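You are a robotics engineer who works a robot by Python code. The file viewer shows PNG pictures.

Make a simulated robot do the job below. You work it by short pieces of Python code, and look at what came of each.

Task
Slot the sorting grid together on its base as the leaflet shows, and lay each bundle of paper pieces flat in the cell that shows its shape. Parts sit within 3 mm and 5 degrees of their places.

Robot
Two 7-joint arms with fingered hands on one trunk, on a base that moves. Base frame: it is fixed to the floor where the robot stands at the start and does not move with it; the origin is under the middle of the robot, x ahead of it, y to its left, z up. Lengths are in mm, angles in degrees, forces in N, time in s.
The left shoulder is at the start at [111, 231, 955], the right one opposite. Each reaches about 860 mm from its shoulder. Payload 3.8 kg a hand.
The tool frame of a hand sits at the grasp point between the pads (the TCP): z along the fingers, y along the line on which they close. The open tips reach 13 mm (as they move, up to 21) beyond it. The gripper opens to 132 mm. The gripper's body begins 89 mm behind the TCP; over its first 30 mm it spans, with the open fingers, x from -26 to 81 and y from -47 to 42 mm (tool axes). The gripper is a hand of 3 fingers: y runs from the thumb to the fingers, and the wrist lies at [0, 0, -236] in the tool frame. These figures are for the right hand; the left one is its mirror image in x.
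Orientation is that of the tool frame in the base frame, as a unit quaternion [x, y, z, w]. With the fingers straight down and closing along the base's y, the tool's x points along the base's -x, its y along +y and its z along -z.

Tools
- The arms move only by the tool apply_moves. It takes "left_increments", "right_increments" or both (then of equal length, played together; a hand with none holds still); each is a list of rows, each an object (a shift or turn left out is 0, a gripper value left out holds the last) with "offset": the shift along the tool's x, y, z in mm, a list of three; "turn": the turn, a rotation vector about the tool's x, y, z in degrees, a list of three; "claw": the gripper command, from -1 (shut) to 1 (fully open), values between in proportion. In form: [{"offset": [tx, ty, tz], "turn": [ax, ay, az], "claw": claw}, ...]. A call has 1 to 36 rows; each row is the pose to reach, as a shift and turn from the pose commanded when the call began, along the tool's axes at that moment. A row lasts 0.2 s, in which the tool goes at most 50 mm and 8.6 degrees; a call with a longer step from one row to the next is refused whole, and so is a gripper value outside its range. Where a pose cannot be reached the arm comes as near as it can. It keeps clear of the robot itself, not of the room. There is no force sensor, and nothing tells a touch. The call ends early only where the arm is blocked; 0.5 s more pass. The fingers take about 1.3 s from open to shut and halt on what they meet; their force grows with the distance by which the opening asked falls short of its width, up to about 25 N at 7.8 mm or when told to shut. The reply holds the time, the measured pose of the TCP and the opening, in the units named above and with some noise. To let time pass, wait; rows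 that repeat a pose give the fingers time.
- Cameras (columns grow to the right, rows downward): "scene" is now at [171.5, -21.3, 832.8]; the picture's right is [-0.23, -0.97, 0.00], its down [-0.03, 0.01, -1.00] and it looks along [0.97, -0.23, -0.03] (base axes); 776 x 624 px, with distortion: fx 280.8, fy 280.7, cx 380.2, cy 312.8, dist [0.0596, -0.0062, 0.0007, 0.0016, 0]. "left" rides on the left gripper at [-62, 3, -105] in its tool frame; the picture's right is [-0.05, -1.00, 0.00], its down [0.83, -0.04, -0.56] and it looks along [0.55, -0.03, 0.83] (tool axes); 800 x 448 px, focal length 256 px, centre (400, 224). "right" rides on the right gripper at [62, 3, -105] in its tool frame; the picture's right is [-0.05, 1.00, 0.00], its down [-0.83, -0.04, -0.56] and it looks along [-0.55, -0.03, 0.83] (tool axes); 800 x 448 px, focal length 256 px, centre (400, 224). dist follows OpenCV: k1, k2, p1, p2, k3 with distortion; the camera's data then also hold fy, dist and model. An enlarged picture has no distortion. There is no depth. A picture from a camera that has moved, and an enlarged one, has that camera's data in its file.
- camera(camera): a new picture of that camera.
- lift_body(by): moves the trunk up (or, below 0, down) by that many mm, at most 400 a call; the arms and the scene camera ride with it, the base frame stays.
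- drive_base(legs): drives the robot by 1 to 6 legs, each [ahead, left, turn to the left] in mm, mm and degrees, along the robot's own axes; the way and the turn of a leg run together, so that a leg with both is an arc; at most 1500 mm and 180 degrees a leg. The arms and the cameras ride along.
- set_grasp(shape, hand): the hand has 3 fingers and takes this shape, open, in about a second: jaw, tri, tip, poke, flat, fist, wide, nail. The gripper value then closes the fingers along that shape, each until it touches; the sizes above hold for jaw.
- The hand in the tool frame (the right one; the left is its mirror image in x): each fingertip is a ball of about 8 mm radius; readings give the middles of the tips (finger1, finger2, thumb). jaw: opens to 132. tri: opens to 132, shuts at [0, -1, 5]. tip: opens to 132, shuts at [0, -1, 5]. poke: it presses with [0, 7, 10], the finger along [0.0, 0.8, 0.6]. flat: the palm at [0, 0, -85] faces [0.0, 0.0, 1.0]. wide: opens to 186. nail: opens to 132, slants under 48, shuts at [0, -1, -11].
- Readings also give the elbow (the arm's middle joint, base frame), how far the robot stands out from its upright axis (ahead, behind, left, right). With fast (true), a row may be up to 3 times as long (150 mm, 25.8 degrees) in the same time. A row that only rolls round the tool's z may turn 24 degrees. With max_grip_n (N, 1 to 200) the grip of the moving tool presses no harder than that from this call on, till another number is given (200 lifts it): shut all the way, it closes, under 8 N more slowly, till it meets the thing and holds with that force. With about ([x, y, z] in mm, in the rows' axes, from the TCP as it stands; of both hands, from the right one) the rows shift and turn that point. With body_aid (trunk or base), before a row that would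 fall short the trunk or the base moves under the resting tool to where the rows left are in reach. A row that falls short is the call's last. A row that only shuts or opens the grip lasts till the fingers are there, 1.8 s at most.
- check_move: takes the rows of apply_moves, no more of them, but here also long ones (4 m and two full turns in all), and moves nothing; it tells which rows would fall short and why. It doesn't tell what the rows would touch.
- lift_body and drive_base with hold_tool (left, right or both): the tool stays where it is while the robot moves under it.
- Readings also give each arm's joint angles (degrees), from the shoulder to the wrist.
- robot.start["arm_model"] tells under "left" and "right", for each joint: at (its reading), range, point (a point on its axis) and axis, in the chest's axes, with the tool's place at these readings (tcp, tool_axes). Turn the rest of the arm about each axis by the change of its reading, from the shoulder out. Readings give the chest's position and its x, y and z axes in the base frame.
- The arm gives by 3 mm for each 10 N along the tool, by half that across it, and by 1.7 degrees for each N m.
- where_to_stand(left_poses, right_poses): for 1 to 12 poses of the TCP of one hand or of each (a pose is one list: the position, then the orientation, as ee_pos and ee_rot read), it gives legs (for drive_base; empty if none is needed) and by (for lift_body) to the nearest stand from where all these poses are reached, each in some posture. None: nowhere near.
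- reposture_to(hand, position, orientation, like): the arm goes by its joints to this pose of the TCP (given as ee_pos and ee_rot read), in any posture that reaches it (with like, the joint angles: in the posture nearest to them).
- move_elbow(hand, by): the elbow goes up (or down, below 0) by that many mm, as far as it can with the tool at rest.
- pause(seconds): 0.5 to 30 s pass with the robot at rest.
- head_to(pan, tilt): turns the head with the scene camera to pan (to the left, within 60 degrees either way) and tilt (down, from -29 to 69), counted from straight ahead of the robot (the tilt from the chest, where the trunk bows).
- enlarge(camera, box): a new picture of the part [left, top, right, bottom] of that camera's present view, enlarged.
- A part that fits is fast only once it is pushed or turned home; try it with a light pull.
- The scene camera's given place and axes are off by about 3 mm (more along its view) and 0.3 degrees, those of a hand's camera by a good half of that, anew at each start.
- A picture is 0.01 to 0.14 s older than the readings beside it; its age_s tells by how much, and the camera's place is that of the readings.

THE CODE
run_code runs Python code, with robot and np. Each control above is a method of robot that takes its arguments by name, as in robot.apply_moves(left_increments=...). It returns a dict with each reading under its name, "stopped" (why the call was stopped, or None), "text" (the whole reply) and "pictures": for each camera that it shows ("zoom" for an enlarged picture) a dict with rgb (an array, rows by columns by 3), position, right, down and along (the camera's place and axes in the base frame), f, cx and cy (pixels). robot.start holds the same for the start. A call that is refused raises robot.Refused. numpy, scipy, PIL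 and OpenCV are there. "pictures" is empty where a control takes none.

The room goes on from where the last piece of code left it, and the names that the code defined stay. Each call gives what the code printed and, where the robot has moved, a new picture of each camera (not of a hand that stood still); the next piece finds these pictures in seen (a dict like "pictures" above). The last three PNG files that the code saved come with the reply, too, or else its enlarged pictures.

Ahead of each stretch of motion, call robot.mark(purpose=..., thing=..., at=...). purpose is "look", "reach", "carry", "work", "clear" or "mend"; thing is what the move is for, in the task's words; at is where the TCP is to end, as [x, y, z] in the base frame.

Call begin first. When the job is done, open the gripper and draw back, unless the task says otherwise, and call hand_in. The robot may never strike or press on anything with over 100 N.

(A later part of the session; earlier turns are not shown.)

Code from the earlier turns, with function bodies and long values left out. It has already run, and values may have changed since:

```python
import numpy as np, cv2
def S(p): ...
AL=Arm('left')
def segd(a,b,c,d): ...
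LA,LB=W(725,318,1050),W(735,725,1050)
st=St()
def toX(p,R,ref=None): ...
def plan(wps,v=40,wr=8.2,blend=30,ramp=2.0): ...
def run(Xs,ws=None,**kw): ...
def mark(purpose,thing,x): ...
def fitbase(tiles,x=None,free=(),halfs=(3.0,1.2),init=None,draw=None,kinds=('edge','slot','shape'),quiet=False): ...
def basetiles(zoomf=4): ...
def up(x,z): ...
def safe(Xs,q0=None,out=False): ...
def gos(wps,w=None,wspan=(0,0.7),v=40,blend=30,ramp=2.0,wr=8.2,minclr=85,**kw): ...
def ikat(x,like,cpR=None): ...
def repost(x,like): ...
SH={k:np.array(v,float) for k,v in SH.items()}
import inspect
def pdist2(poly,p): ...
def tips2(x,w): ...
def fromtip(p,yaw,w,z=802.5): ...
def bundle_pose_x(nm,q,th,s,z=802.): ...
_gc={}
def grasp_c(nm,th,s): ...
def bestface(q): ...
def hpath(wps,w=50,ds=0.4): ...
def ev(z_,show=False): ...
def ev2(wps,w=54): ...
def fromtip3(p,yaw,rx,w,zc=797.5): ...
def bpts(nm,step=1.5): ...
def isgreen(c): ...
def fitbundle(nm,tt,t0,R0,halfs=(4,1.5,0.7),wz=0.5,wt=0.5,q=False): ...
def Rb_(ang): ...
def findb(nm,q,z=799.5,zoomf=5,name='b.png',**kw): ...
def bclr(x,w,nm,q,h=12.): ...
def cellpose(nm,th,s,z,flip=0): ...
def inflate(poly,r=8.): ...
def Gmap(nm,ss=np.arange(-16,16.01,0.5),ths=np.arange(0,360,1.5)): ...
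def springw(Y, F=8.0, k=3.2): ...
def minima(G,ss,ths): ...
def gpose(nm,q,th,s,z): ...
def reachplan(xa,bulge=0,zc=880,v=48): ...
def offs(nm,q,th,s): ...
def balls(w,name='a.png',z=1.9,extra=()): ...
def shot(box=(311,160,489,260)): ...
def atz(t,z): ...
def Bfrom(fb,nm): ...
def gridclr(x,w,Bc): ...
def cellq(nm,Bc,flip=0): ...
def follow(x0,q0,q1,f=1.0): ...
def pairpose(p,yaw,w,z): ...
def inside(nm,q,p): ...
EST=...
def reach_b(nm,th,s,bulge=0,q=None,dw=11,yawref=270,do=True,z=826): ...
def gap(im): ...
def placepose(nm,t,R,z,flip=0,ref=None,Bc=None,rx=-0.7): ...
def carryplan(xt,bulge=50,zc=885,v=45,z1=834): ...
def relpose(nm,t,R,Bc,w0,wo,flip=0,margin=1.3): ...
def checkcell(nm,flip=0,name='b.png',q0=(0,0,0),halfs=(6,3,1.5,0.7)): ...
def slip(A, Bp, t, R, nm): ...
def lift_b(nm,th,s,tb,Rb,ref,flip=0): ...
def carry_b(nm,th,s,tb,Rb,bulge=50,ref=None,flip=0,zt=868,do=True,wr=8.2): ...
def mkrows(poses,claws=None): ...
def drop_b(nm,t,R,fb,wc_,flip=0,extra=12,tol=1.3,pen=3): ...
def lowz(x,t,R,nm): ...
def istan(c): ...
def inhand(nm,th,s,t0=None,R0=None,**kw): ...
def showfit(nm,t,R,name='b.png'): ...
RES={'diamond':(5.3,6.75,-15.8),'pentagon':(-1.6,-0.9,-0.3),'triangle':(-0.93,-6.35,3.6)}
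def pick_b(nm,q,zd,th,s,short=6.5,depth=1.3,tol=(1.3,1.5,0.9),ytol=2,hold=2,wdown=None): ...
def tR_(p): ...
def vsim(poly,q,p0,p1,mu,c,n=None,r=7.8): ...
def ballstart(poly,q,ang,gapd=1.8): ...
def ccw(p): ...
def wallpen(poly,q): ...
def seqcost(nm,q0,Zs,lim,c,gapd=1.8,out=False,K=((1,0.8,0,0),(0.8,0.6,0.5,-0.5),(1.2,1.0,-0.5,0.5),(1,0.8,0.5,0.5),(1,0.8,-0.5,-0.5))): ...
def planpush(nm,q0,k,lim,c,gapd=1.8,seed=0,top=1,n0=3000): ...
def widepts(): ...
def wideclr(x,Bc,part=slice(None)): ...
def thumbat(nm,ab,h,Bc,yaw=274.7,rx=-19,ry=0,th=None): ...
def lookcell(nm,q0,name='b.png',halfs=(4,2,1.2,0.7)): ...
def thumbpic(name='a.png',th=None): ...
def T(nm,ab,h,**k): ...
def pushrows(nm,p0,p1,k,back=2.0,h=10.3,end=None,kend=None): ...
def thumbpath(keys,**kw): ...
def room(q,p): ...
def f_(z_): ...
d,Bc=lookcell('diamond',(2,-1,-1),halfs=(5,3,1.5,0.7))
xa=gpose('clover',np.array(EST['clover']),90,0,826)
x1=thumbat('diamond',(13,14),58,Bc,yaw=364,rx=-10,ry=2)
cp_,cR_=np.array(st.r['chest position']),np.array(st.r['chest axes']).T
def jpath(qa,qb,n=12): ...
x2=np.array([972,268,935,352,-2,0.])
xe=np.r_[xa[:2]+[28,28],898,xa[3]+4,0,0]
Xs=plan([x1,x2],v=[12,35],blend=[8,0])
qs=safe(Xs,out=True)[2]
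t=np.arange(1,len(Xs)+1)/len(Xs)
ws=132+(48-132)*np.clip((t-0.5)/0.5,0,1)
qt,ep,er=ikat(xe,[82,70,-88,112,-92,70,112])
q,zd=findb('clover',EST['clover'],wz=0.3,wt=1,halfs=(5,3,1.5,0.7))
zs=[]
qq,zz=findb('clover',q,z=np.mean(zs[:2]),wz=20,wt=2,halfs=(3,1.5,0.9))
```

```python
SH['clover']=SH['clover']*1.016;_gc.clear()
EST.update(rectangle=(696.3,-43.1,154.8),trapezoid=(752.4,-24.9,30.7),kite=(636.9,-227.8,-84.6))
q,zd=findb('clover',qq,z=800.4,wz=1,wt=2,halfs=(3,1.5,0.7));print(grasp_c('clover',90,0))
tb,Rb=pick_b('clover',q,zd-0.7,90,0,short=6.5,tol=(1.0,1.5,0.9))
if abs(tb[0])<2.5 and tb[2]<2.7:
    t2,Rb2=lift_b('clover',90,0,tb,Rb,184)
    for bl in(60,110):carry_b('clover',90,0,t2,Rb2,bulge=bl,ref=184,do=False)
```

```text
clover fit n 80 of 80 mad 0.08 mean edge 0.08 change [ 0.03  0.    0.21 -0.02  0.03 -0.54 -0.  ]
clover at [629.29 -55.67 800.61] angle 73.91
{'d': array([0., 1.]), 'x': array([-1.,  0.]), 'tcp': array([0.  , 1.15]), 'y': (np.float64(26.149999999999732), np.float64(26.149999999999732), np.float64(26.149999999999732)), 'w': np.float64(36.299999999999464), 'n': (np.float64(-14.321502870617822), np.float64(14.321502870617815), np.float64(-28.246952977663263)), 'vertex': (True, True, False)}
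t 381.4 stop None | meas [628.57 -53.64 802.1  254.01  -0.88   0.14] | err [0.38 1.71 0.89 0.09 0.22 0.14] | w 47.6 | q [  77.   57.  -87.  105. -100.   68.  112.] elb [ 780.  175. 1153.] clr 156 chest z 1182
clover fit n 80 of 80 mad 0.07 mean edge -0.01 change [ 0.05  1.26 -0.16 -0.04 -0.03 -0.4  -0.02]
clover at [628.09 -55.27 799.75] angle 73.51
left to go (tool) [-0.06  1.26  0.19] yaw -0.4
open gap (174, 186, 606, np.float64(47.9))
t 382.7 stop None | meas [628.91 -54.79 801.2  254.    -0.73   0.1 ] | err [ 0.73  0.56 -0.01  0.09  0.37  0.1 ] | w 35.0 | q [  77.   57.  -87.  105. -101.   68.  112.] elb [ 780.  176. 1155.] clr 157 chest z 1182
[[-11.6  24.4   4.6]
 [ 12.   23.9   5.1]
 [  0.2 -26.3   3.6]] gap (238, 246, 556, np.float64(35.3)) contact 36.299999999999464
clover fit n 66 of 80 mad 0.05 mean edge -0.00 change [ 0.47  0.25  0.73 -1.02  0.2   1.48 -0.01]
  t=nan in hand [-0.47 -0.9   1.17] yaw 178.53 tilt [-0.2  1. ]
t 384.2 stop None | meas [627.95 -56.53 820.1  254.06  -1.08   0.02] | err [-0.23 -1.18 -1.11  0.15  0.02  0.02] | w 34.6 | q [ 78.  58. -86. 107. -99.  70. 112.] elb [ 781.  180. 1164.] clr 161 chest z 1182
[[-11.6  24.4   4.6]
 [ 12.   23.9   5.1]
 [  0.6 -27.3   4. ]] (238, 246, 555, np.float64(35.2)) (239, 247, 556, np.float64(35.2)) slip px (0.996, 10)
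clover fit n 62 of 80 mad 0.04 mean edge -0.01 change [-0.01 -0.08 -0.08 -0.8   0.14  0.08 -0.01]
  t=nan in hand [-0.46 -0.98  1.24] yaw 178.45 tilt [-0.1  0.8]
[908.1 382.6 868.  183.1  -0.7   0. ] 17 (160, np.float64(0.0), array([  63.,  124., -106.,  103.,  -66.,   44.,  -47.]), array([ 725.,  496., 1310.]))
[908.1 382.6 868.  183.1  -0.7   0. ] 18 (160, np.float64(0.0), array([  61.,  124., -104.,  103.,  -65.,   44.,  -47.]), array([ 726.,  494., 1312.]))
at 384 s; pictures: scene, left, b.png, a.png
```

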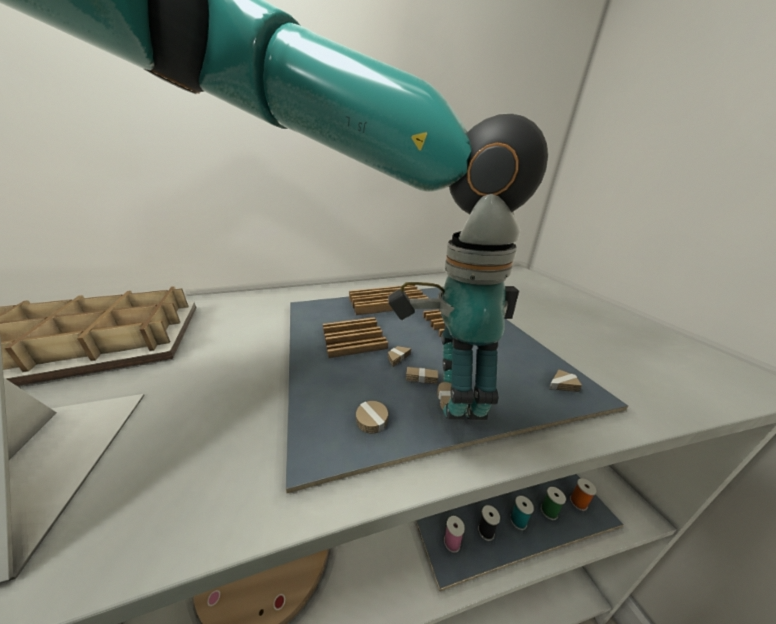

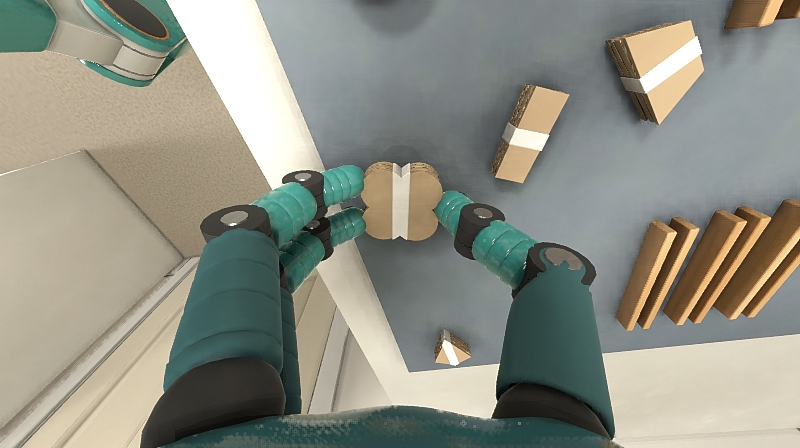

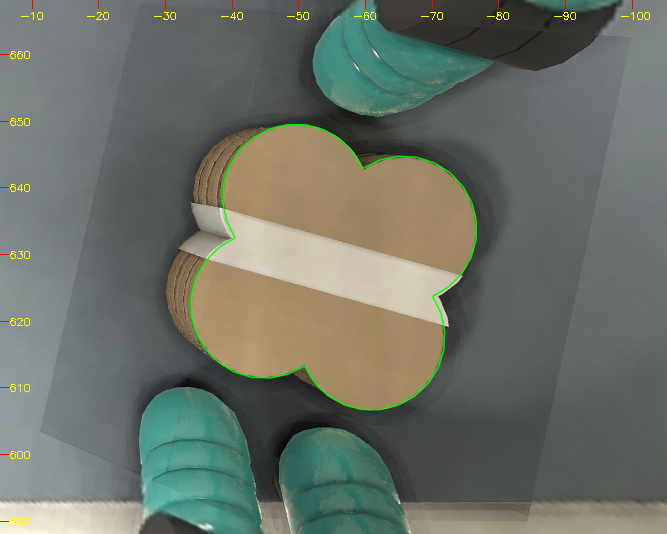

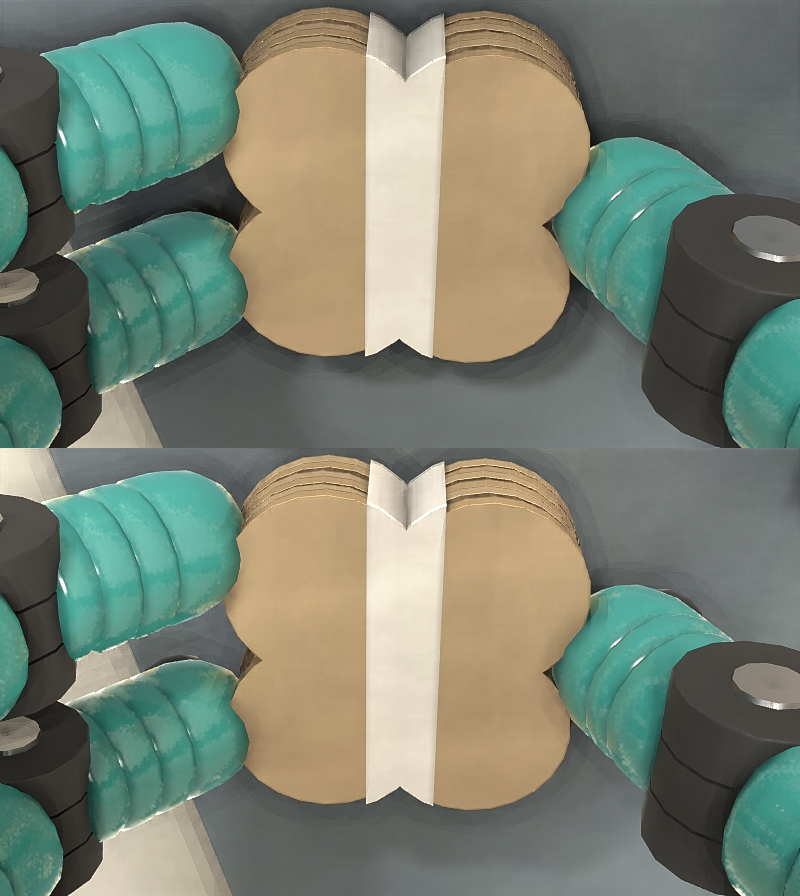

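```python
tb,Rb=t2,Rb2
t2,Rb2,fb=carry_b('clover',90,0,tb,Rb,bulge=60,ref=184)
print(t2,fb,st.x)
```

```text
-28.37, -138.22]), array([ -25.5 , -138.59]), array([-0.13, -0.99]), 'shape', 'clover0'), (array([ -25.5 , -138.59]), array([ -22.63, -138.22]), array([ 0.13, -0.99]), 'shape', 'clover0'), (array([ -22.63, -138.22]), array([ -19.95, -137.11]), array([ 0.38, -0.92]), 'shape', 'clover0'), (array([ -19.95, -137.11]), array([ -17.65, -135.35]), array([ 0.61, -0.79]), 'shape', 'clover0'), (array([ -17.65, -135.35]), array([ -15.89, -133.05]), array([ 0.79, -0.61]), 'shape', 'clover0'), (array([ -15.89, -133.05]), array([ -14.78, -130.37]), array([ 0.92, -0.38]), 'shape', 'clover0'), (array([ -14.78, -130.37]), array([ -14.41, -127.5 ]), array([ 0.99, -0.13]), 'shape', 'clover0'), (array([ -14.41, -144.5 ]), array([ -14.78, -141.63]), array([0.99, 0.13]), 'shape', 'clover1'), (array([ -14.78, -141.63]), array([ -15.89, -138.95]), array([0.92, 0.38]), 'shape', 'clover1'), (array([ -15.89, -138.95]), array([ -17.65, -136.65]), array([0.79, 0.61]), 'shape', 'clover1'), (array([ -17.65, -136.65]), array([ -19.95, -134.89]), array([0.61, 0.79]), 'shape', 'clover1'), (array([ -19.95, -134.89]), array([ -22.63, -133.78]), array([0.38, 0.92]), 'shape', 'clover1'), (array([ -22.63, -133.78]), array([ -25.5 , -133.41]), array([0.13, 0.99]), 'shape', 'clover1'), (array([ -25.5 , -133.41]), array([ -28.37, -133.78]), array([-0.13,  0.99]), 'shape', 'clover1'), (array([ -28.37, -133.78]), array([ -31.05, -134.89]), array([-0.38,  0.92]), 'shape', 'clover1'), (array([ -31.05, -134.89]), array([ -33.35, -136.65]), array([-0.61,  0.79]), 'shape', 'clover1'), (array([ -33.35, -136.65]), array([ -35.11, -138.95]), array([-0.79,  0.61]), 'shape', 'clover1'), (array([ -35.11, -138.95]), array([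 -36.22, -141.63]), array([-0.92,  0.38]), 'shape', 'clover1'), (array([ -36.22, -141.63]), array([ -36.59, -144.5 ]), array([-0.99,  0.13]), 'shape', 'clover1'), (array([ -36.59, -144.5 ]), array([ -36.22, -147.37]), array([-0.99, -0.13]), 'shape', 'clover1'), (array([ -36.22, -147.37]), array([ -35.11, -150.05]), array([-0.92, -0.38]), 'shape', 'clover1'), (array([ -35.11, -150.05]), array([ -33.35, -152.35]), array([-0.79, -0.61]), 'shape', 'clover1'), (array([ -33.35, -152.35]), array([ -31.05, -154.11]), array([-0.61, -0.79]), 'shape', 'clover1'), (array([ -31.05, -154.11]), array([ -28.37, -155.22]), array([-0.38, -0.92]), 'shape', 'clover1'), (array([ -28.37, -155.22]), array([ -25.5 , -155.59]), array([-0.13, -0.99]), 'shape', 'clover1'), (array([ -25.5 , -155.59]), array([ -22.63, -155.22]), array([ 0.13, -0.99]), 'shape', 'clover1'), (array([ -22.63, -155.22]), array([ -19.95, -154.11]), array([ 0.38, -0.92]), 'shape', 'clover1'), (array([ -19.95, -154.11]), array([ -17.65, -152.35]), array([ 0.61, -0.79]), 'shape', 'clover1'), (array([ -17.65, -152.35]), array([ -15.89, -150.05]), array([ 0.79, -0.61]), 'shape', 'clover1'), (array([ -15.89, -150.05]), array([ -14.78, -147.37]), array([ 0.92, -0.38]), 'shape', 'clover1'), (array([ -14.78, -147.37]), array([ -14.41, -144.5 ]), array([ 0.99, -0.13]), 'shape', 'clover1'), (array([ -31.41, -127.5 ]), array([ -31.78, -124.63]), array([0.99, 0.13]), 'shape', 'clover2'), (array([ -31.78, -124.63]), array([ -32.89, -121.95]), array([0.92, 0.38]), 'shape', 'clover2'), (array([ -32.89, -121.95]), array([ -34.65, -119.65]), array([0.79, 0.61]), 'shape', 'clover2'), (array([ -34.65, -119.65]), array([ -36.95, -117.89]), array([0.61, 0.79]), 'shape', 'clover2'), (array([ -36.95, -117.89]), array([ -39.63, -116.78]), array([0.38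, 0.92]), 'shape', 'clover2'), (array([ -39.63, -116.78]), array([ -42.5 , -116.41]), array([0.13, 0.99]), 'shape', 'clover2'), (array([ -42.5 , -116.41]), array([ -45.37, -116.78]), array([-0.13,  0.99]), 'shape', 'clover2'), (array([ -45.37, -116.78]), array([ -48.05, -117.89]), array([-0.38,  0.92]), 'shape', 'clover2'), (array([ -48.05, -117.89]), array([ -50.35, -119.65]), array([-0.61,  0.79]), 'shape', 'clover2'), (array([ -50.35, -119.65]), array([ -52.11, -121.95]), array([-0.79,  0.61]), 'shape', 'clover2'), (array([ -52.11, -121.95]), array([ -53.22, -124.63]), array([-0.92,  0.38]), 'shape', 'clover2'), (array([ -53.22, -124.63]), array([ -53.59, -127.5 ]), array([-0.99,  0.13]), 'shape', 'clover2'), (array([ -53.59, -127.5 ]), array([ -53.22, -130.37]), array([-0.99, -0.13]), 'shape', 'clover2'), (array([ -53.22, -130.37]), array([ -52.11, -133.05]), array([-0.92, -0.38]), 'shape', 'clover2'), (array([ -52.11, -133.05]), array([ -50.35, -135.35]), array([-0.79, -0.61]), 'shape', 'clover2'), (array([ -50.35, -135.35]), array([ -48.05, -137.11]), array([-0.61, -0.79]), 'shape', 'clover2'), (array([ -48.05, -137.11]), array([ -45.37, -138.22]), array([-0.38, -0.92]), 'shape', 'clover2'), (array([ -45.37, -138.22]), array([ -42.5 , -138.59]), array([-0.13, -0.99]), 'shape', 'clover2'), (array([ -42.5 , -138.59]), array([ -39.63, -138.22]), array([ 0.13, -0.99]), 'shape', 'clover2'), (array([ -39.63, -138.22]), array([ -36.95, -137.11]), array([ 0.38, -0.92]), 'shape', 'clover2'), (array([ -36.95, -137.11]), array([ -34.65, -135.35]), array([ 0.61, -0.79]), 'shape', 'clover2'), (array([ -34.65, -135.35]), array([ -32.89, -133.05]), array([ 0.79, -0.61]), 'shape', 'clover2'), (array([ -32.89, -133.05]), array([ -31.78, -130.37]), array([ 0.92, -0.38]), 'shape', 'clover2'),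 (array([ -31.78, -130.37]), array([ -31.41, -127.5 ]), array([ 0.99, -0.13]), 'shape', 'clover2'), (array([ -31.41, -144.5 ]), array([ -31.78, -141.63]), array([0.99, 0.13]), 'shape', 'clover3'), (array([ -31.78, -141.63]), array([ -32.89, -138.95]), array([0.92, 0.38]), 'shape', 'clover3'), (array([ -32.89, -138.95]), array([ -34.65, -136.65]), array([0.79, 0.61]), 'shape', 'clover3'), (array([ -34.65, -136.65]), array([ -36.95, -134.89]), array([0.61, 0.79]), 'shape', 'clover3'), (array([ -36.95, -134.89]), array([ -39.63, -133.78]), array([0.38, 0.92]), 'shape', 'clover3'), (array([ -39.63, -133.78]), array([ -42.5 , -133.41]), array([0.13, 0.99]), 'shape', 'clover3'), (array([ -42.5 , -133.41]), array([ -45.37, -133.78]), array([-0.13,  0.99]), 'shape', 'clover3'), (array([ -45.37, -133.78]), array([ -48.05, -134.89]), array([-0.38,  0.92]), 'shape', 'clover3'), (array([ -48.05, -134.89]), array([ -50.35, -136.65]), array([-0.61,  0.79]), 'shape', 'clover3'), (array([ -50.35, -136.65]), array([ -52.11, -138.95]), array([-0.79,  0.61]), 'shape', 'clover3'), (array([ -52.11, -138.95]), array([ -53.22, -141.63]), array([-0.92,  0.38]), 'shape', 'clover3'), (array([ -53.22, -141.63]), array([ -53.59, -144.5 ]), array([-0.99,  0.13]), 'shape', 'clover3'), (array([ -53.59, -144.5 ]), array([ -53.22, -147.37]), array([-0.99, -0.13]), 'shape', 'clover3'), (array([ -53.22, -147.37]), array([ -52.11, -150.05]), array([-0.92, -0.38]), 'shape', 'clover3'), (array([ -52.11, -150.05]), array([ -50.35, -152.35]), array([-0.79, -0.61]), 'shape', 'clover3'), (array([ -50.35, -152.35]), array([ -48.05, -154.11]), array([-0.61, -0.79]), 'shape', 'clover3'), (array([ -48.05, -154.11]), array([ -45.37, -155.22]), array([-0.38, -0.92]), 'shape', 'clover3'), (array([ -45.37, -155.22]), array([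 -42.5 , -155.59]), array([-0.13, -0.99]), 'shape', 'clover3'), (array([ -42.5 , -155.59]), array([ -39.63, -155.22]), array([ 0.13, -0.99]), 'shape', 'clover3'), (array([ -39.63, -155.22]), array([ -36.95, -154.11]), array([ 0.38, -0.92]), 'shape', 'clover3'), (array([ -36.95, -154.11]), array([ -34.65, -152.35]), array([ 0.61, -0.79]), 'shape', 'clover3'), (array([ -34.65, -152.35]), array([ -32.89, -150.05]), array([ 0.79, -0.61]), 'shape', 'clover3'), (array([ -32.89, -150.05]), array([ -31.78, -147.37]), array([ 0.92, -0.38]), 'shape', 'clover3'), (array([ -31.78, -147.37]), array([ -31.41, -144.5 ]), array([ 0.99, -0.13]), 'shape', 'clover3')], 'bp': array([1019.57,  315.24,  799.56]), 'bR': array([[ 0.99,  0.13, -0.01],
       [-0.13,  0.99, -0.  ],
       [ 0.01,  0.  ,  1.  ]]), 'yaw': np.float64(4.283048963227165)} [908.06 382.55 868.   183.07  -0.7    0.  ]
at 388 s; pictures: scene, left, a.png
```

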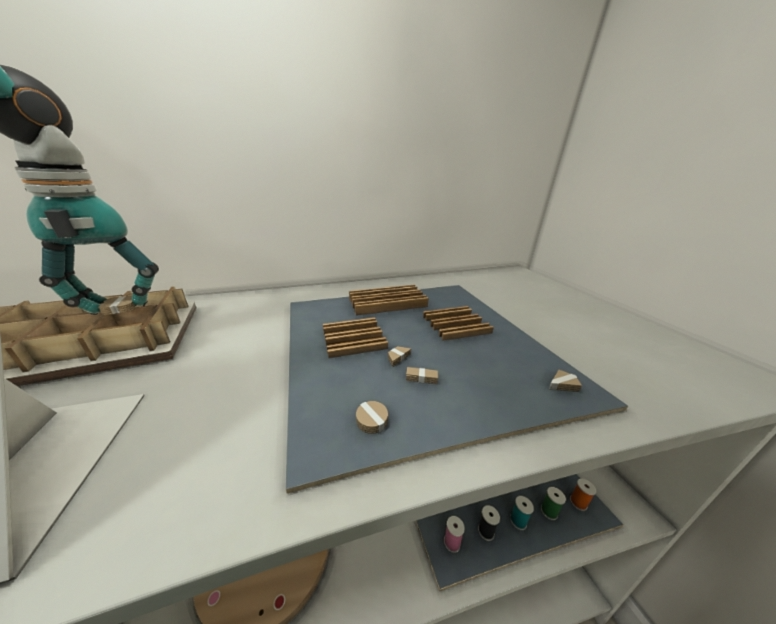

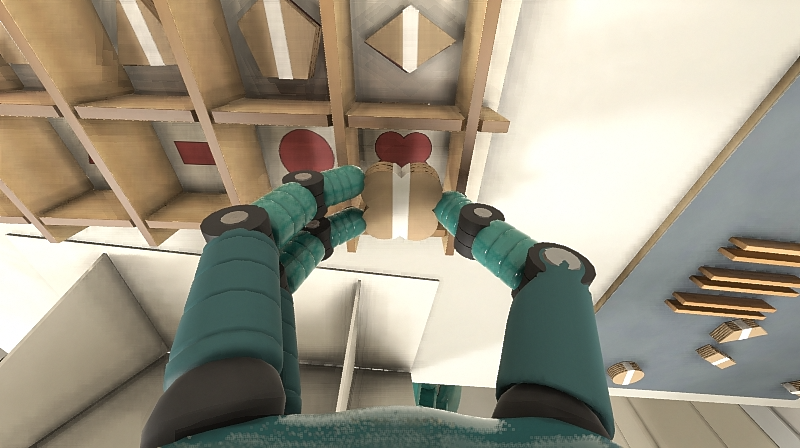

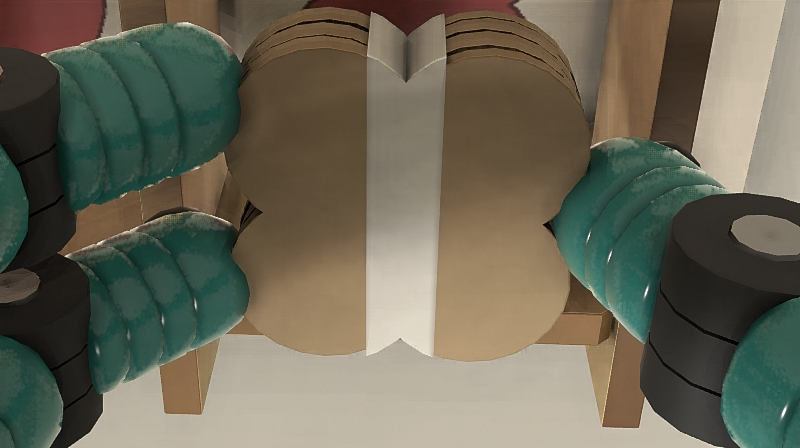

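```python
print(t2, tb, st.x)
print({k:(np.round(v,2) if k not in('segs','feat') and np.size(v)<10 else '...') for k,v in fb.items() if not isinstance(v,list)})
import inspect
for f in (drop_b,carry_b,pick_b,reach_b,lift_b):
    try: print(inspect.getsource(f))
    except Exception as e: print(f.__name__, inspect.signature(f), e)
```

```text
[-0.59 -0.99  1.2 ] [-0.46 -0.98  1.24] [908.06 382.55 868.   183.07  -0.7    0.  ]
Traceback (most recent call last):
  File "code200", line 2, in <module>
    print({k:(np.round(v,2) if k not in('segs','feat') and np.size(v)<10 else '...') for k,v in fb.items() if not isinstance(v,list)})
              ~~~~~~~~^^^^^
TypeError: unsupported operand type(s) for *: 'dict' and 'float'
at 388 s; pictures: none, as the robot has not moved
```

```python
import inspect
res=drop_b('clover',atz(t2,tb[2]+0.2)+[0,0.4,0],Rb2,fb,36.3,pen=3,extra=12,tol=1.5)
print(str(res)[:300])
```

```text
release [908.44 381.08 853.46 182.66  -0.7    0.  ] drop 41.9
t 389.1 stop None | meas [909.26 379.65 852.2  182.72  -0.81  -0.05] | err [ 0.82 -1.43 -1.26  0.06 -0.11 -0.05] | w 34.2 | q [  63.  122. -108.  101.  -66.   42.  -47.] elb [ 731.  487. 1301.] clr 166 chest z 1182
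base fit n 87 mad 0.027 | centre [931.31 518.43 799.68] yaw 4.427 tilt [ 0.46 -0.07] {} {'circle': 17, 'edge': 28, 'rect': 42}
left [-1.   -0.34  0.    0.14  0.    0.  ] floor z 0.6218952973587193
t 390.3 stop None | meas [909.18 379.53 852.6  182.84  -0.81  -0.05] | err [ 0.74 -1.55 -0.86  0.17 -0.11 -0.05] | w 49.4 | q [  63.  122. -108.  102.  -66.   42.  -47.] elb [ 731.  487. 1301.] clr 165 chest z 1182
base fit n 81 mad 0.029 | centre [931.2  518.38 800.  ] yaw 4.446 tilt [0.54 0.04] {} {'circle': 13, 'edge': 26, 'rect': 42}
clover fit n 69 of 80 mad 0.06 mean edge -0.01 change [ 0.99  1.11 -0.01 -0.05  0.01 -0.16  0.  ]
clover at [908.75 381.34 810.77] angle 4.28
==> clover off a,b [0.99 1.11] turn -0.2 top 11.2
(array([ 0.99,  1.11, -0.16]), {'u': np.float64(931.1982750547629), 'v': np.float64(518.3836466808191), 'z': np.float64(799.5800543432754), 'yaw': np.float64(4.446089001159892)}, array([908.75, 381.34,   4.28]))
at 390 s; pictures: scene, left, b.png
```

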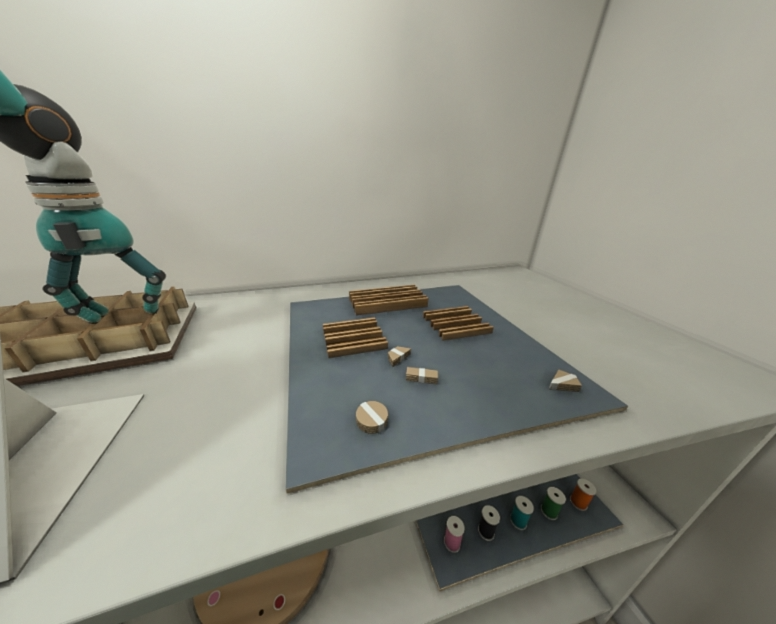

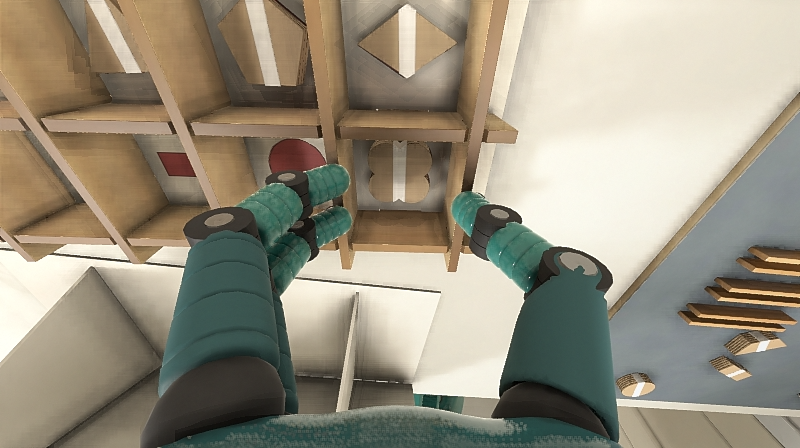

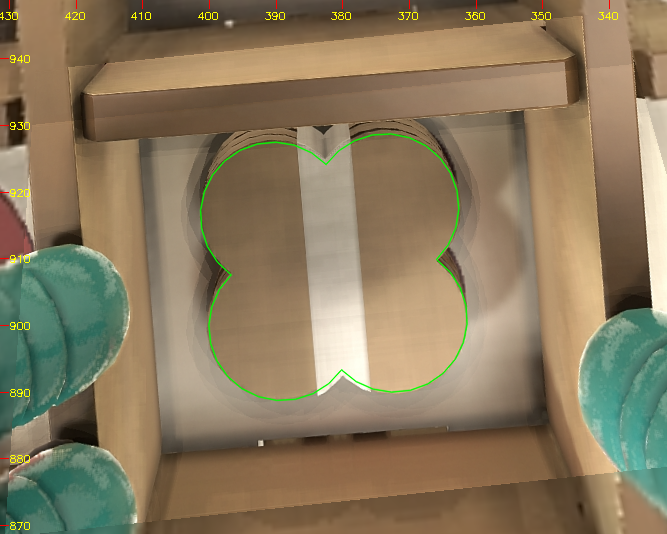

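```python
RES['clover']=res[0]
for th in (90,180):
    g=grasp_c('circle',th,0);print(th,{k:(np.round(v,2) if np.size(v)<7 else '..') for k,v in g.items() if not isinstance(v,(dict,list))})
    for b in (40,60):
        reach_b('circle',th,0,bulge=b,yawref=201 if th==90 else 291,do=False)
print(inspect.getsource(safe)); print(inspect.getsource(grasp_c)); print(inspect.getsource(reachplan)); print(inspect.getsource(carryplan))
```

```text
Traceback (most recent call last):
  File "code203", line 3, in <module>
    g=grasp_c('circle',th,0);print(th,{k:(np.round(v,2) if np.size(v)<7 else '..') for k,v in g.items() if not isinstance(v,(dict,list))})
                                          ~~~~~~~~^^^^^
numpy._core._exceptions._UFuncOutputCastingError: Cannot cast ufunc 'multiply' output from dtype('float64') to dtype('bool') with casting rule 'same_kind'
at 390 s; pictures: none, as the robot has not moved
```

```python
for th in (90,180):
    g=grasp_c('circle',th,0);print(th,str(g)[:400])
    for b in (40,60):
        reach_b('circle',th,0,bulge=b,yawref=201 if th==90 else 291,do=False)
```

```text
90 {'d': array([0., 1.]), 'x': array([-1.,  0.]), 'tcp': array([-0.  , -1.15]), 'y': (np.float64(25.34999999999972), np.float64(25.34999999999972), np.float64(25.34999999999972)), 'w': np.float64(34.69999999999944), 'n': (np.float64(-26.250000000000032), np.float64(26.25000000000006), np.float64(1.719980402593021e-14)), 'vertex': (False, False, True)}
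circle [645.4  44.9 826.  201.    0.    0. ] 14 (136, np.float64(0.0), array([  71.,   74.,  -86.,  126., -106.,   68.,   63.]), array([ 807.,  267., 1180.])) grid clr 5.2
circle [645.4  44.9 826.  201.    0.    0. ] 14 (140, np.float64(0.0), array([  72.,   74.,  -86.,  126., -106.,   68.,   63.]), array([ 807.,  266., 1182.])) grid clr 5.2
180 {'d': array([-1.,  0.]), 'x': array([-0., -1.]), 'tcp': array([ 1.15, -0.  ]), 'y': (np.float64(25.34999999999972), np.float64(25.34999999999972), np.float64(25.34999999999972)), 'w': np.float64(34.69999999999944), 'n': (np.float64(-26.250000000000064), np.float64(26.250000000000004), np.float64(-1.6489266851557497e-14)), 'vertex': (False, False, True)}
circle [646.1  46.4 826.  291.    0.    0. ] 18 (135, np.float64(0.0), array([  70.,   74.,  -84.,  126., -106.,   69.,  153.]), array([ 808.,  271., 1177.])) grid clr 5.4
circle [646.1  46.4 826.  291.    0.    0. ] 18 (137, np.float64(0.0), array([  70.,   74.,  -85.,  126., -106.,   69.,  153.]), array([ 808.,  270., 1178.])) grid clr 5.4
at 390 s; pictures: none, as the robot has not moved
```

```python
q,zd=reach_b('circle',90,0,bulge=50,yawref=201)
print(q,zd)
```

```text
circle [645.4  44.9 826.  201.    0.    0. ] 14 (139, np.float64(0.0), array([  72.,   74.,  -86.,  126., -106.,   68.,   63.]), array([ 807.,  267., 1181.])) grid clr 5.2
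t 393.5 stop None | meas [645.04  43.75 824.8  200.85  -0.11  -0.01] | err [-0.37 -1.18 -1.2  -0.15 -0.11 -0.01] | w 47.0 | q [  73.   74.  -88.  126. -106.   67.   63.] elb [ 808.  264. 1184.] clr 143 chest z 1182
circle fit n 73 of 76 mad 0.01 mean edge 0.04 change [-2.   -0.46  2.13 -0.    0.06  1.1  -0.02]
circle at [643.3   44.86 801.63] angle 22.10
[643.3   44.86  22.1 ] 801.631098991708
at 394 s; pictures: scene, left, b.png
```

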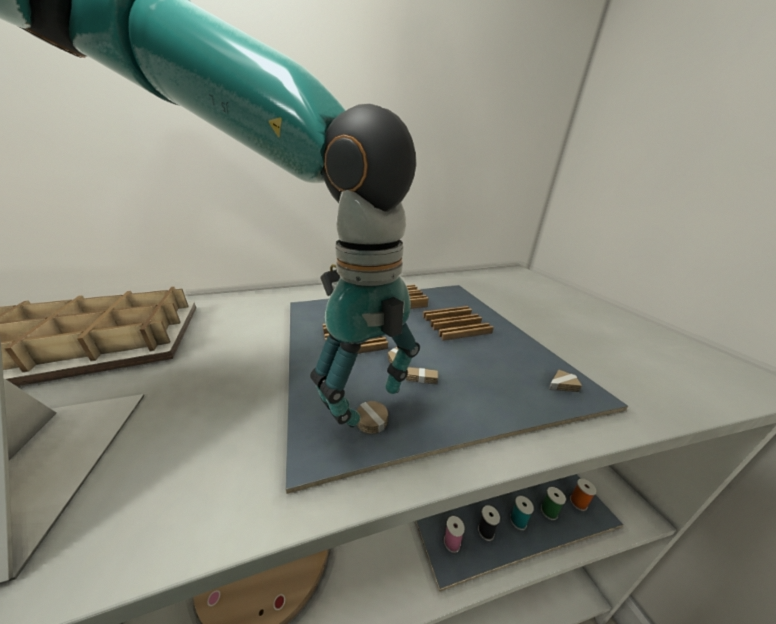

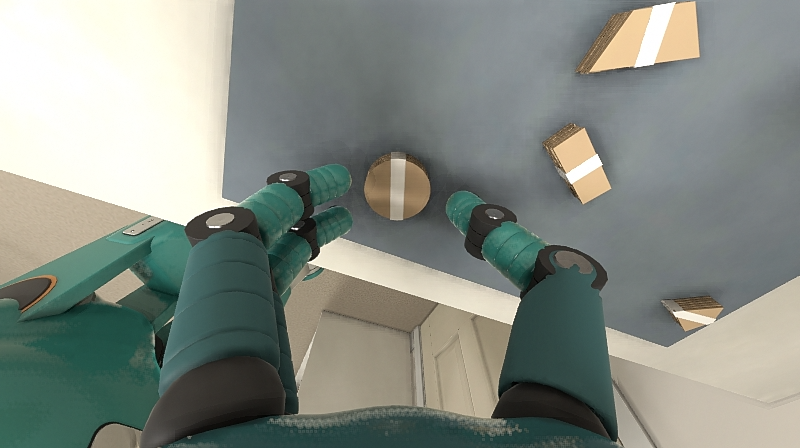

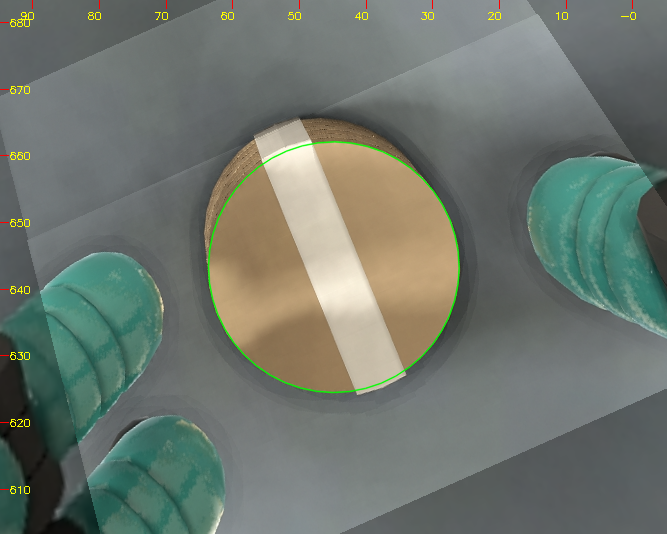

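```python
tb,Rb=pick_b('circle',q,zd-1.0,90,0,short=6.5,tol=(1.0,1.5,0.9))
print(tb,st.x)
```

```text
t 394.8 stop None | meas [643.61  41.81 804.1  202.23  -1.04   0.02] | err [-0.12 -1.98  2.17  0.13  0.06  0.02] | w 47.0 | q [  71.   71.  -88.  123. -107.   66.   64.] elb [ 804.  254. 1169.] clr 134 chest z 1182
circle fit n 76 of 76 mad 0.01 mean edge 0.00 change [-0.22  0.1   0.06  0.05 -0.02  0.18 -0.03]
circle at [643.05  44.86 800.7 ] angle 22.28
left to go (tool) [ 0.22  0.1  -0.06] yaw 0.2
open gap (182, 190, 604, np.float64(47.0))
t 396.0 stop None | meas [644.23  44.19 801.9  202.34  -1.15   0.01] | err [ 0.5   0.4  -0.03  0.24 -0.05  0.01] | w 32.9 | q [  71.   71.  -88.  123. -107.   66.   64.] elb [ 808.  257. 1169.] clr 133 chest z 1182
[[-11.7  20.7   3.4]
 [ 11.8  22.1   4.7]
 [  0.2 -25.3   3.5]] gap (271, 258, 546, np.float64(31.6)) contact 34.69999999999944
circle fit n 61 of 76 mad 0.02 mean edge 0.02 change [-0.65 -1.18  0.88 -0.72 -0.3   0.52 -0.  ]
  t=nan in hand [ 0.65 -0.03  1.02] yaw 179.48 tilt [0.3 0.7]
[ 0.65 -0.03  1.02] [643.73  43.79 801.93 202.1   -1.1    0.  ]
at 396 s; pictures: scene, left, b.png, a.png
```

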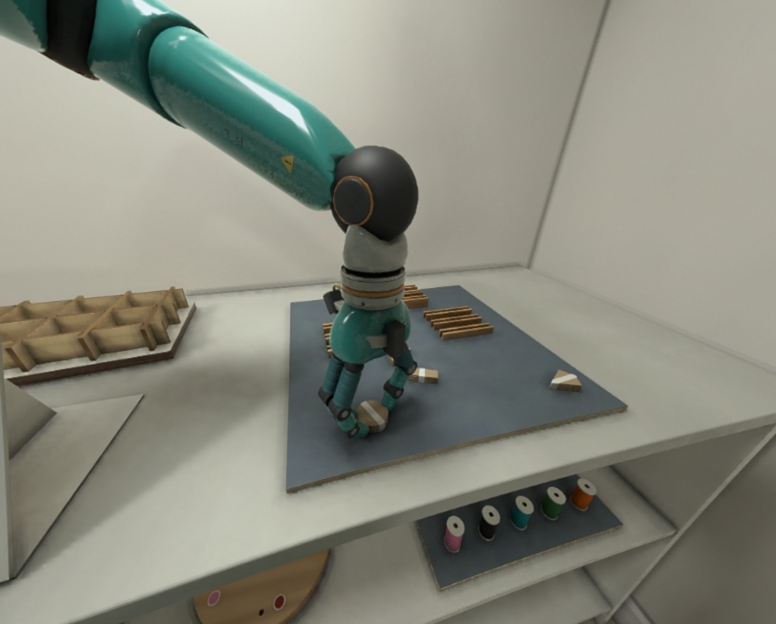

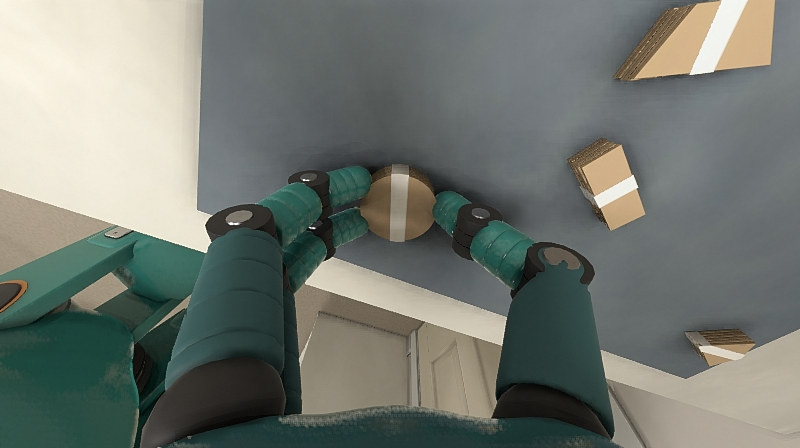

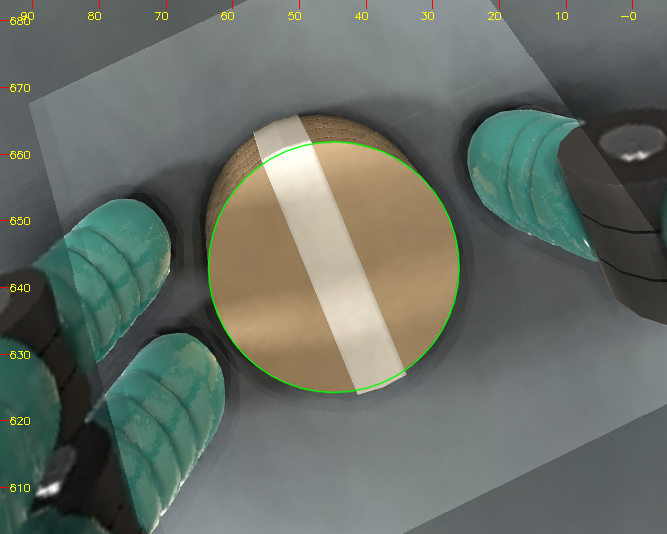

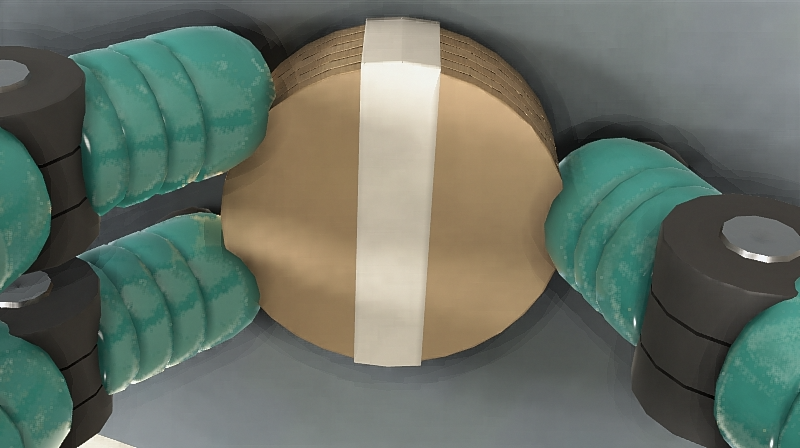

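```python
t2,Rb2=lift_b('circle',90,0,tb,Rb,184)
print(t2); carry_b('circle',90,0,t2,Rb2,bulge=60,ref=184,do=False)
```

```text
t 397.2 stop None | meas [644.21  44.8  821.9  202.34  -1.15   0.01] | err [ 0.48  1.01 -0.03  0.24 -0.05  0.01] | w 32.9 | q [  72.   73.  -87.  124. -105.   68.   64.] elb [ 805.  258. 1180.] clr 140 chest z 1182
[[-11.9  20.9   5. ]
 [ 11.8  22.1   4.7]
 [  0.2 -25.3   3.5]] (271, 258, 545, np.float64(31.5)) (270, 258, 547, np.float64(31.8)) slip px (0.997, 4)
circle fit n 60 of 76 mad 0.01 mean edge -0.01 change [ 0.1  -0.01  0.08 -0.51 -0.35  0.04 -0.01]
  t=nan in hand [ 0.55 -0.03  0.94] yaw 179.44 tilt [0.4 0.5]
[ 0.55 -0.03  0.94]
[903.6 449.4 868.  184.1  -0.7   0. ] 16 (138, np.float64(0.0), array([  66.,  129., -115.,  100.,  -60.,   42.,  -59.]), array([ 705.,  515., 1317.]))
at 397 s; pictures: scene, left, a.png
```

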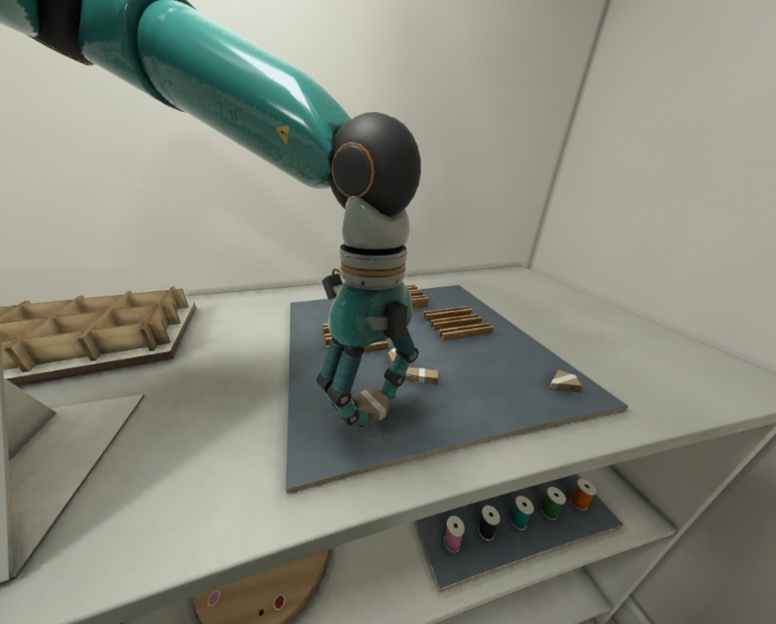

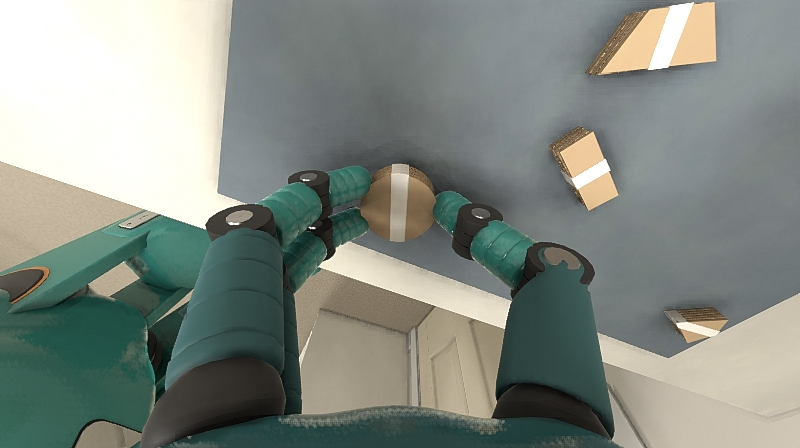

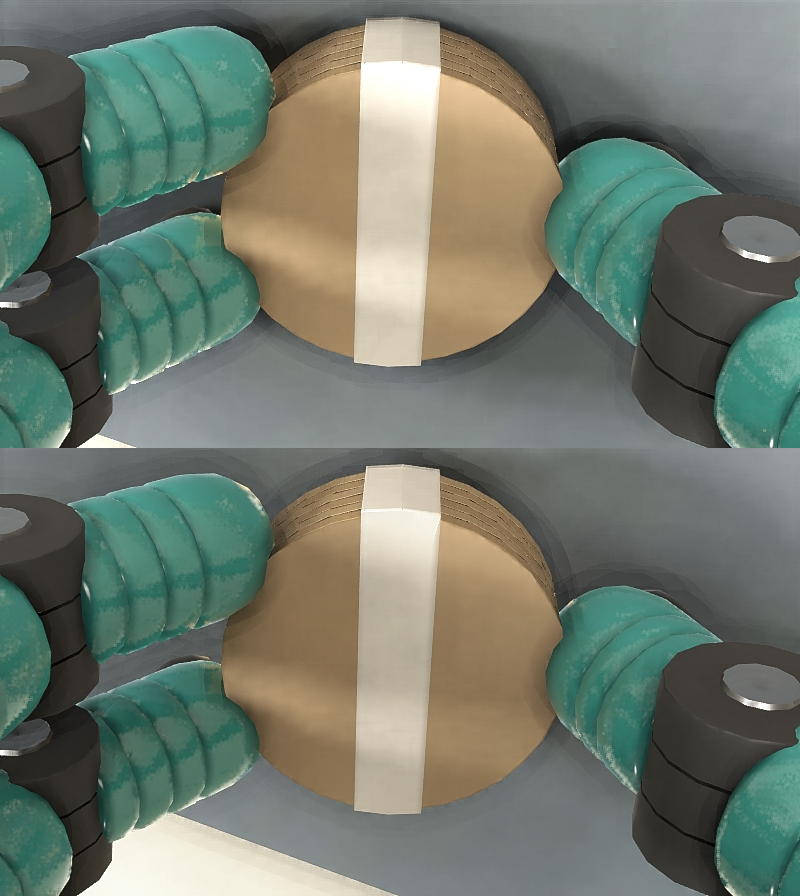

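```python
tb,Rb=t2,Rb2
t2,Rb2,fb=carry_b('circle',90,0,tb,Rb,bulge=60,ref=184)
print(t2,st.x)
```

```text
[903.6 449.4 868.  184.1  -0.7   0. ] 16 (138, np.float64(0.0), array([  66.,  129., -115.,  100.,  -60.,   42.,  -59.]), array([ 705.,  515., 1317.]))
t 400.8 stop None | meas [902.22 451.85 870.3  184.33  -0.59  -0.31] | err [-1.38  2.43  2.3   0.27  0.11 -0.31] | w 32.6 | q [  68.  130. -117.  100.  -62.   43.  -59.] elb [ 699.  520. 1316.] clr 163 chest z 1181
[[-12.3  21.5   3.5]
 [ 11.8  22.1   4.7]
 [  0.2 -25.3   3.5]] (269, 258, 546, np.float64(31.7))
circle fit n 54 of 76 mad 0.02 mean edge 0.02 change [ 0.21 -0.1   0.13 -0.52 -0.1  -0.15 -0.02]
  t=nan in hand [ 0.34 -0.13  0.81] yaw 179.59 tilt [0.1 0.5]
base fit n 174 mad 0.035 | centre [931.8  516.52 797.5 ] yaw 4.210 tilt [0.13 0.35] {} {'circle': 11, 'diamond': 9, 'edge': 4, 'rect': 79, 'slot': 14, 'trap': 49, 'tri': 8}
[ 0.34 -0.13  0.81] [903.6  449.42 868.   184.06  -0.7    0.  ]
at 401 s; pictures: scene, left, a.png
```

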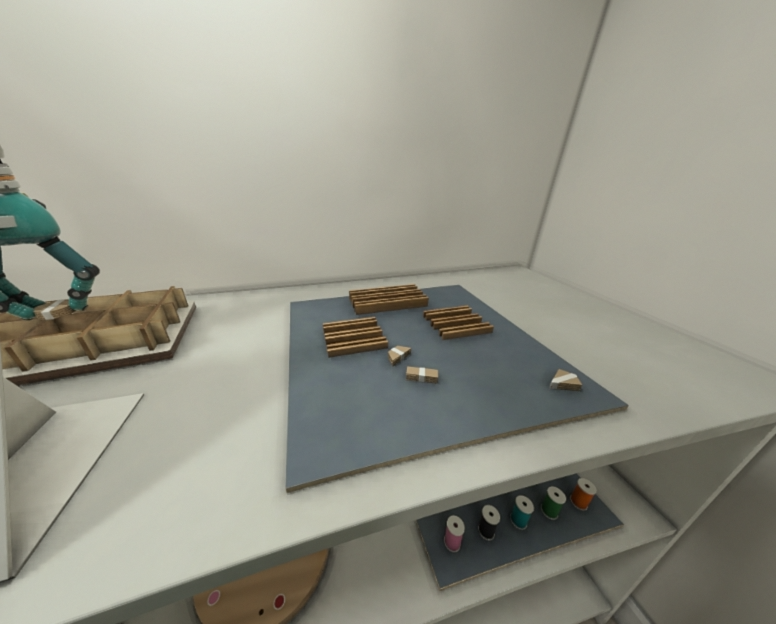

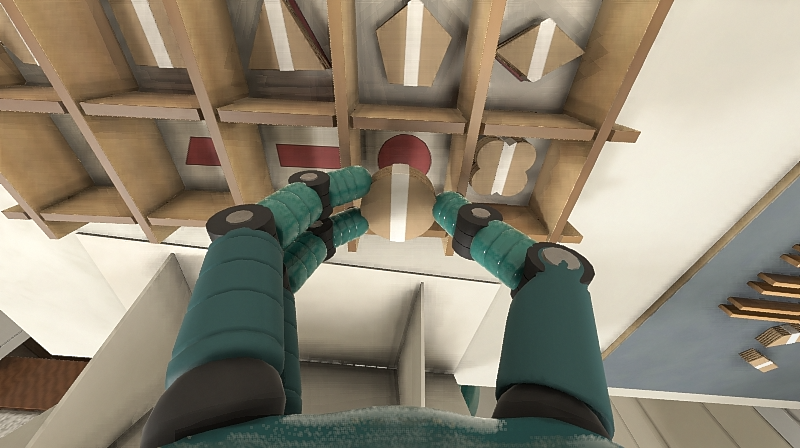

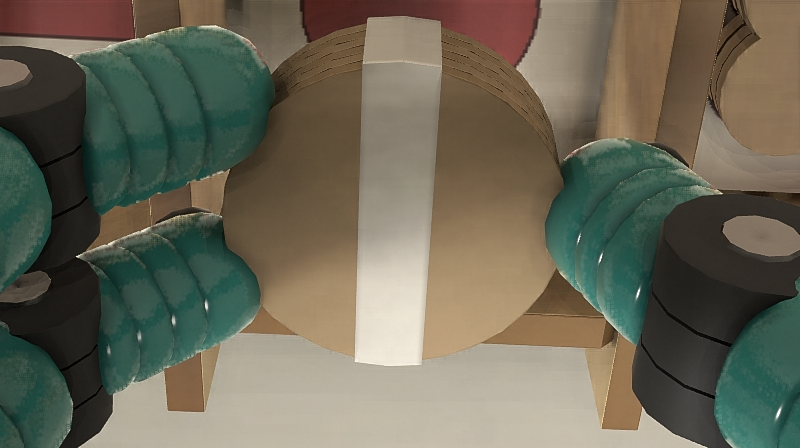

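```python
print(st.x)
fb=fitbase(basetiles(),halfs=(3,1.2))
Bc=Bfrom(fb,'circle');print(Bc)
xr=relpose('circle',atz(t2,tb[2]+0.2)+[0,0.4,0],Rb2,Bc,34.7-3,34.7+12)
```

```text
[903.6  449.42 868.   184.06  -0.7    0.  ]
base fit n 181 mad 0.037 | centre [931.81 516.54 797.46] yaw 4.220 tilt [0.06 0.34] {} {'circle': 15, 'diamond': 9, 'edge': 4, 'rect': 79, 'slot': 14, 'trap': 49, 'tri': 11}
{'u': np.float64(931.80712824134), 'v': np.float64(516.5419213386366), 'z': np.float64(797.0193752240326), 'yaw': np.float64(4.219515263607239)}
release [903.44 445.97 851.52 183.81  -0.7    0.  ] drop 42.2
at 401 s; pictures: 2082_zoom.png, 2083_zoom.png, 2084_zoom.png
```

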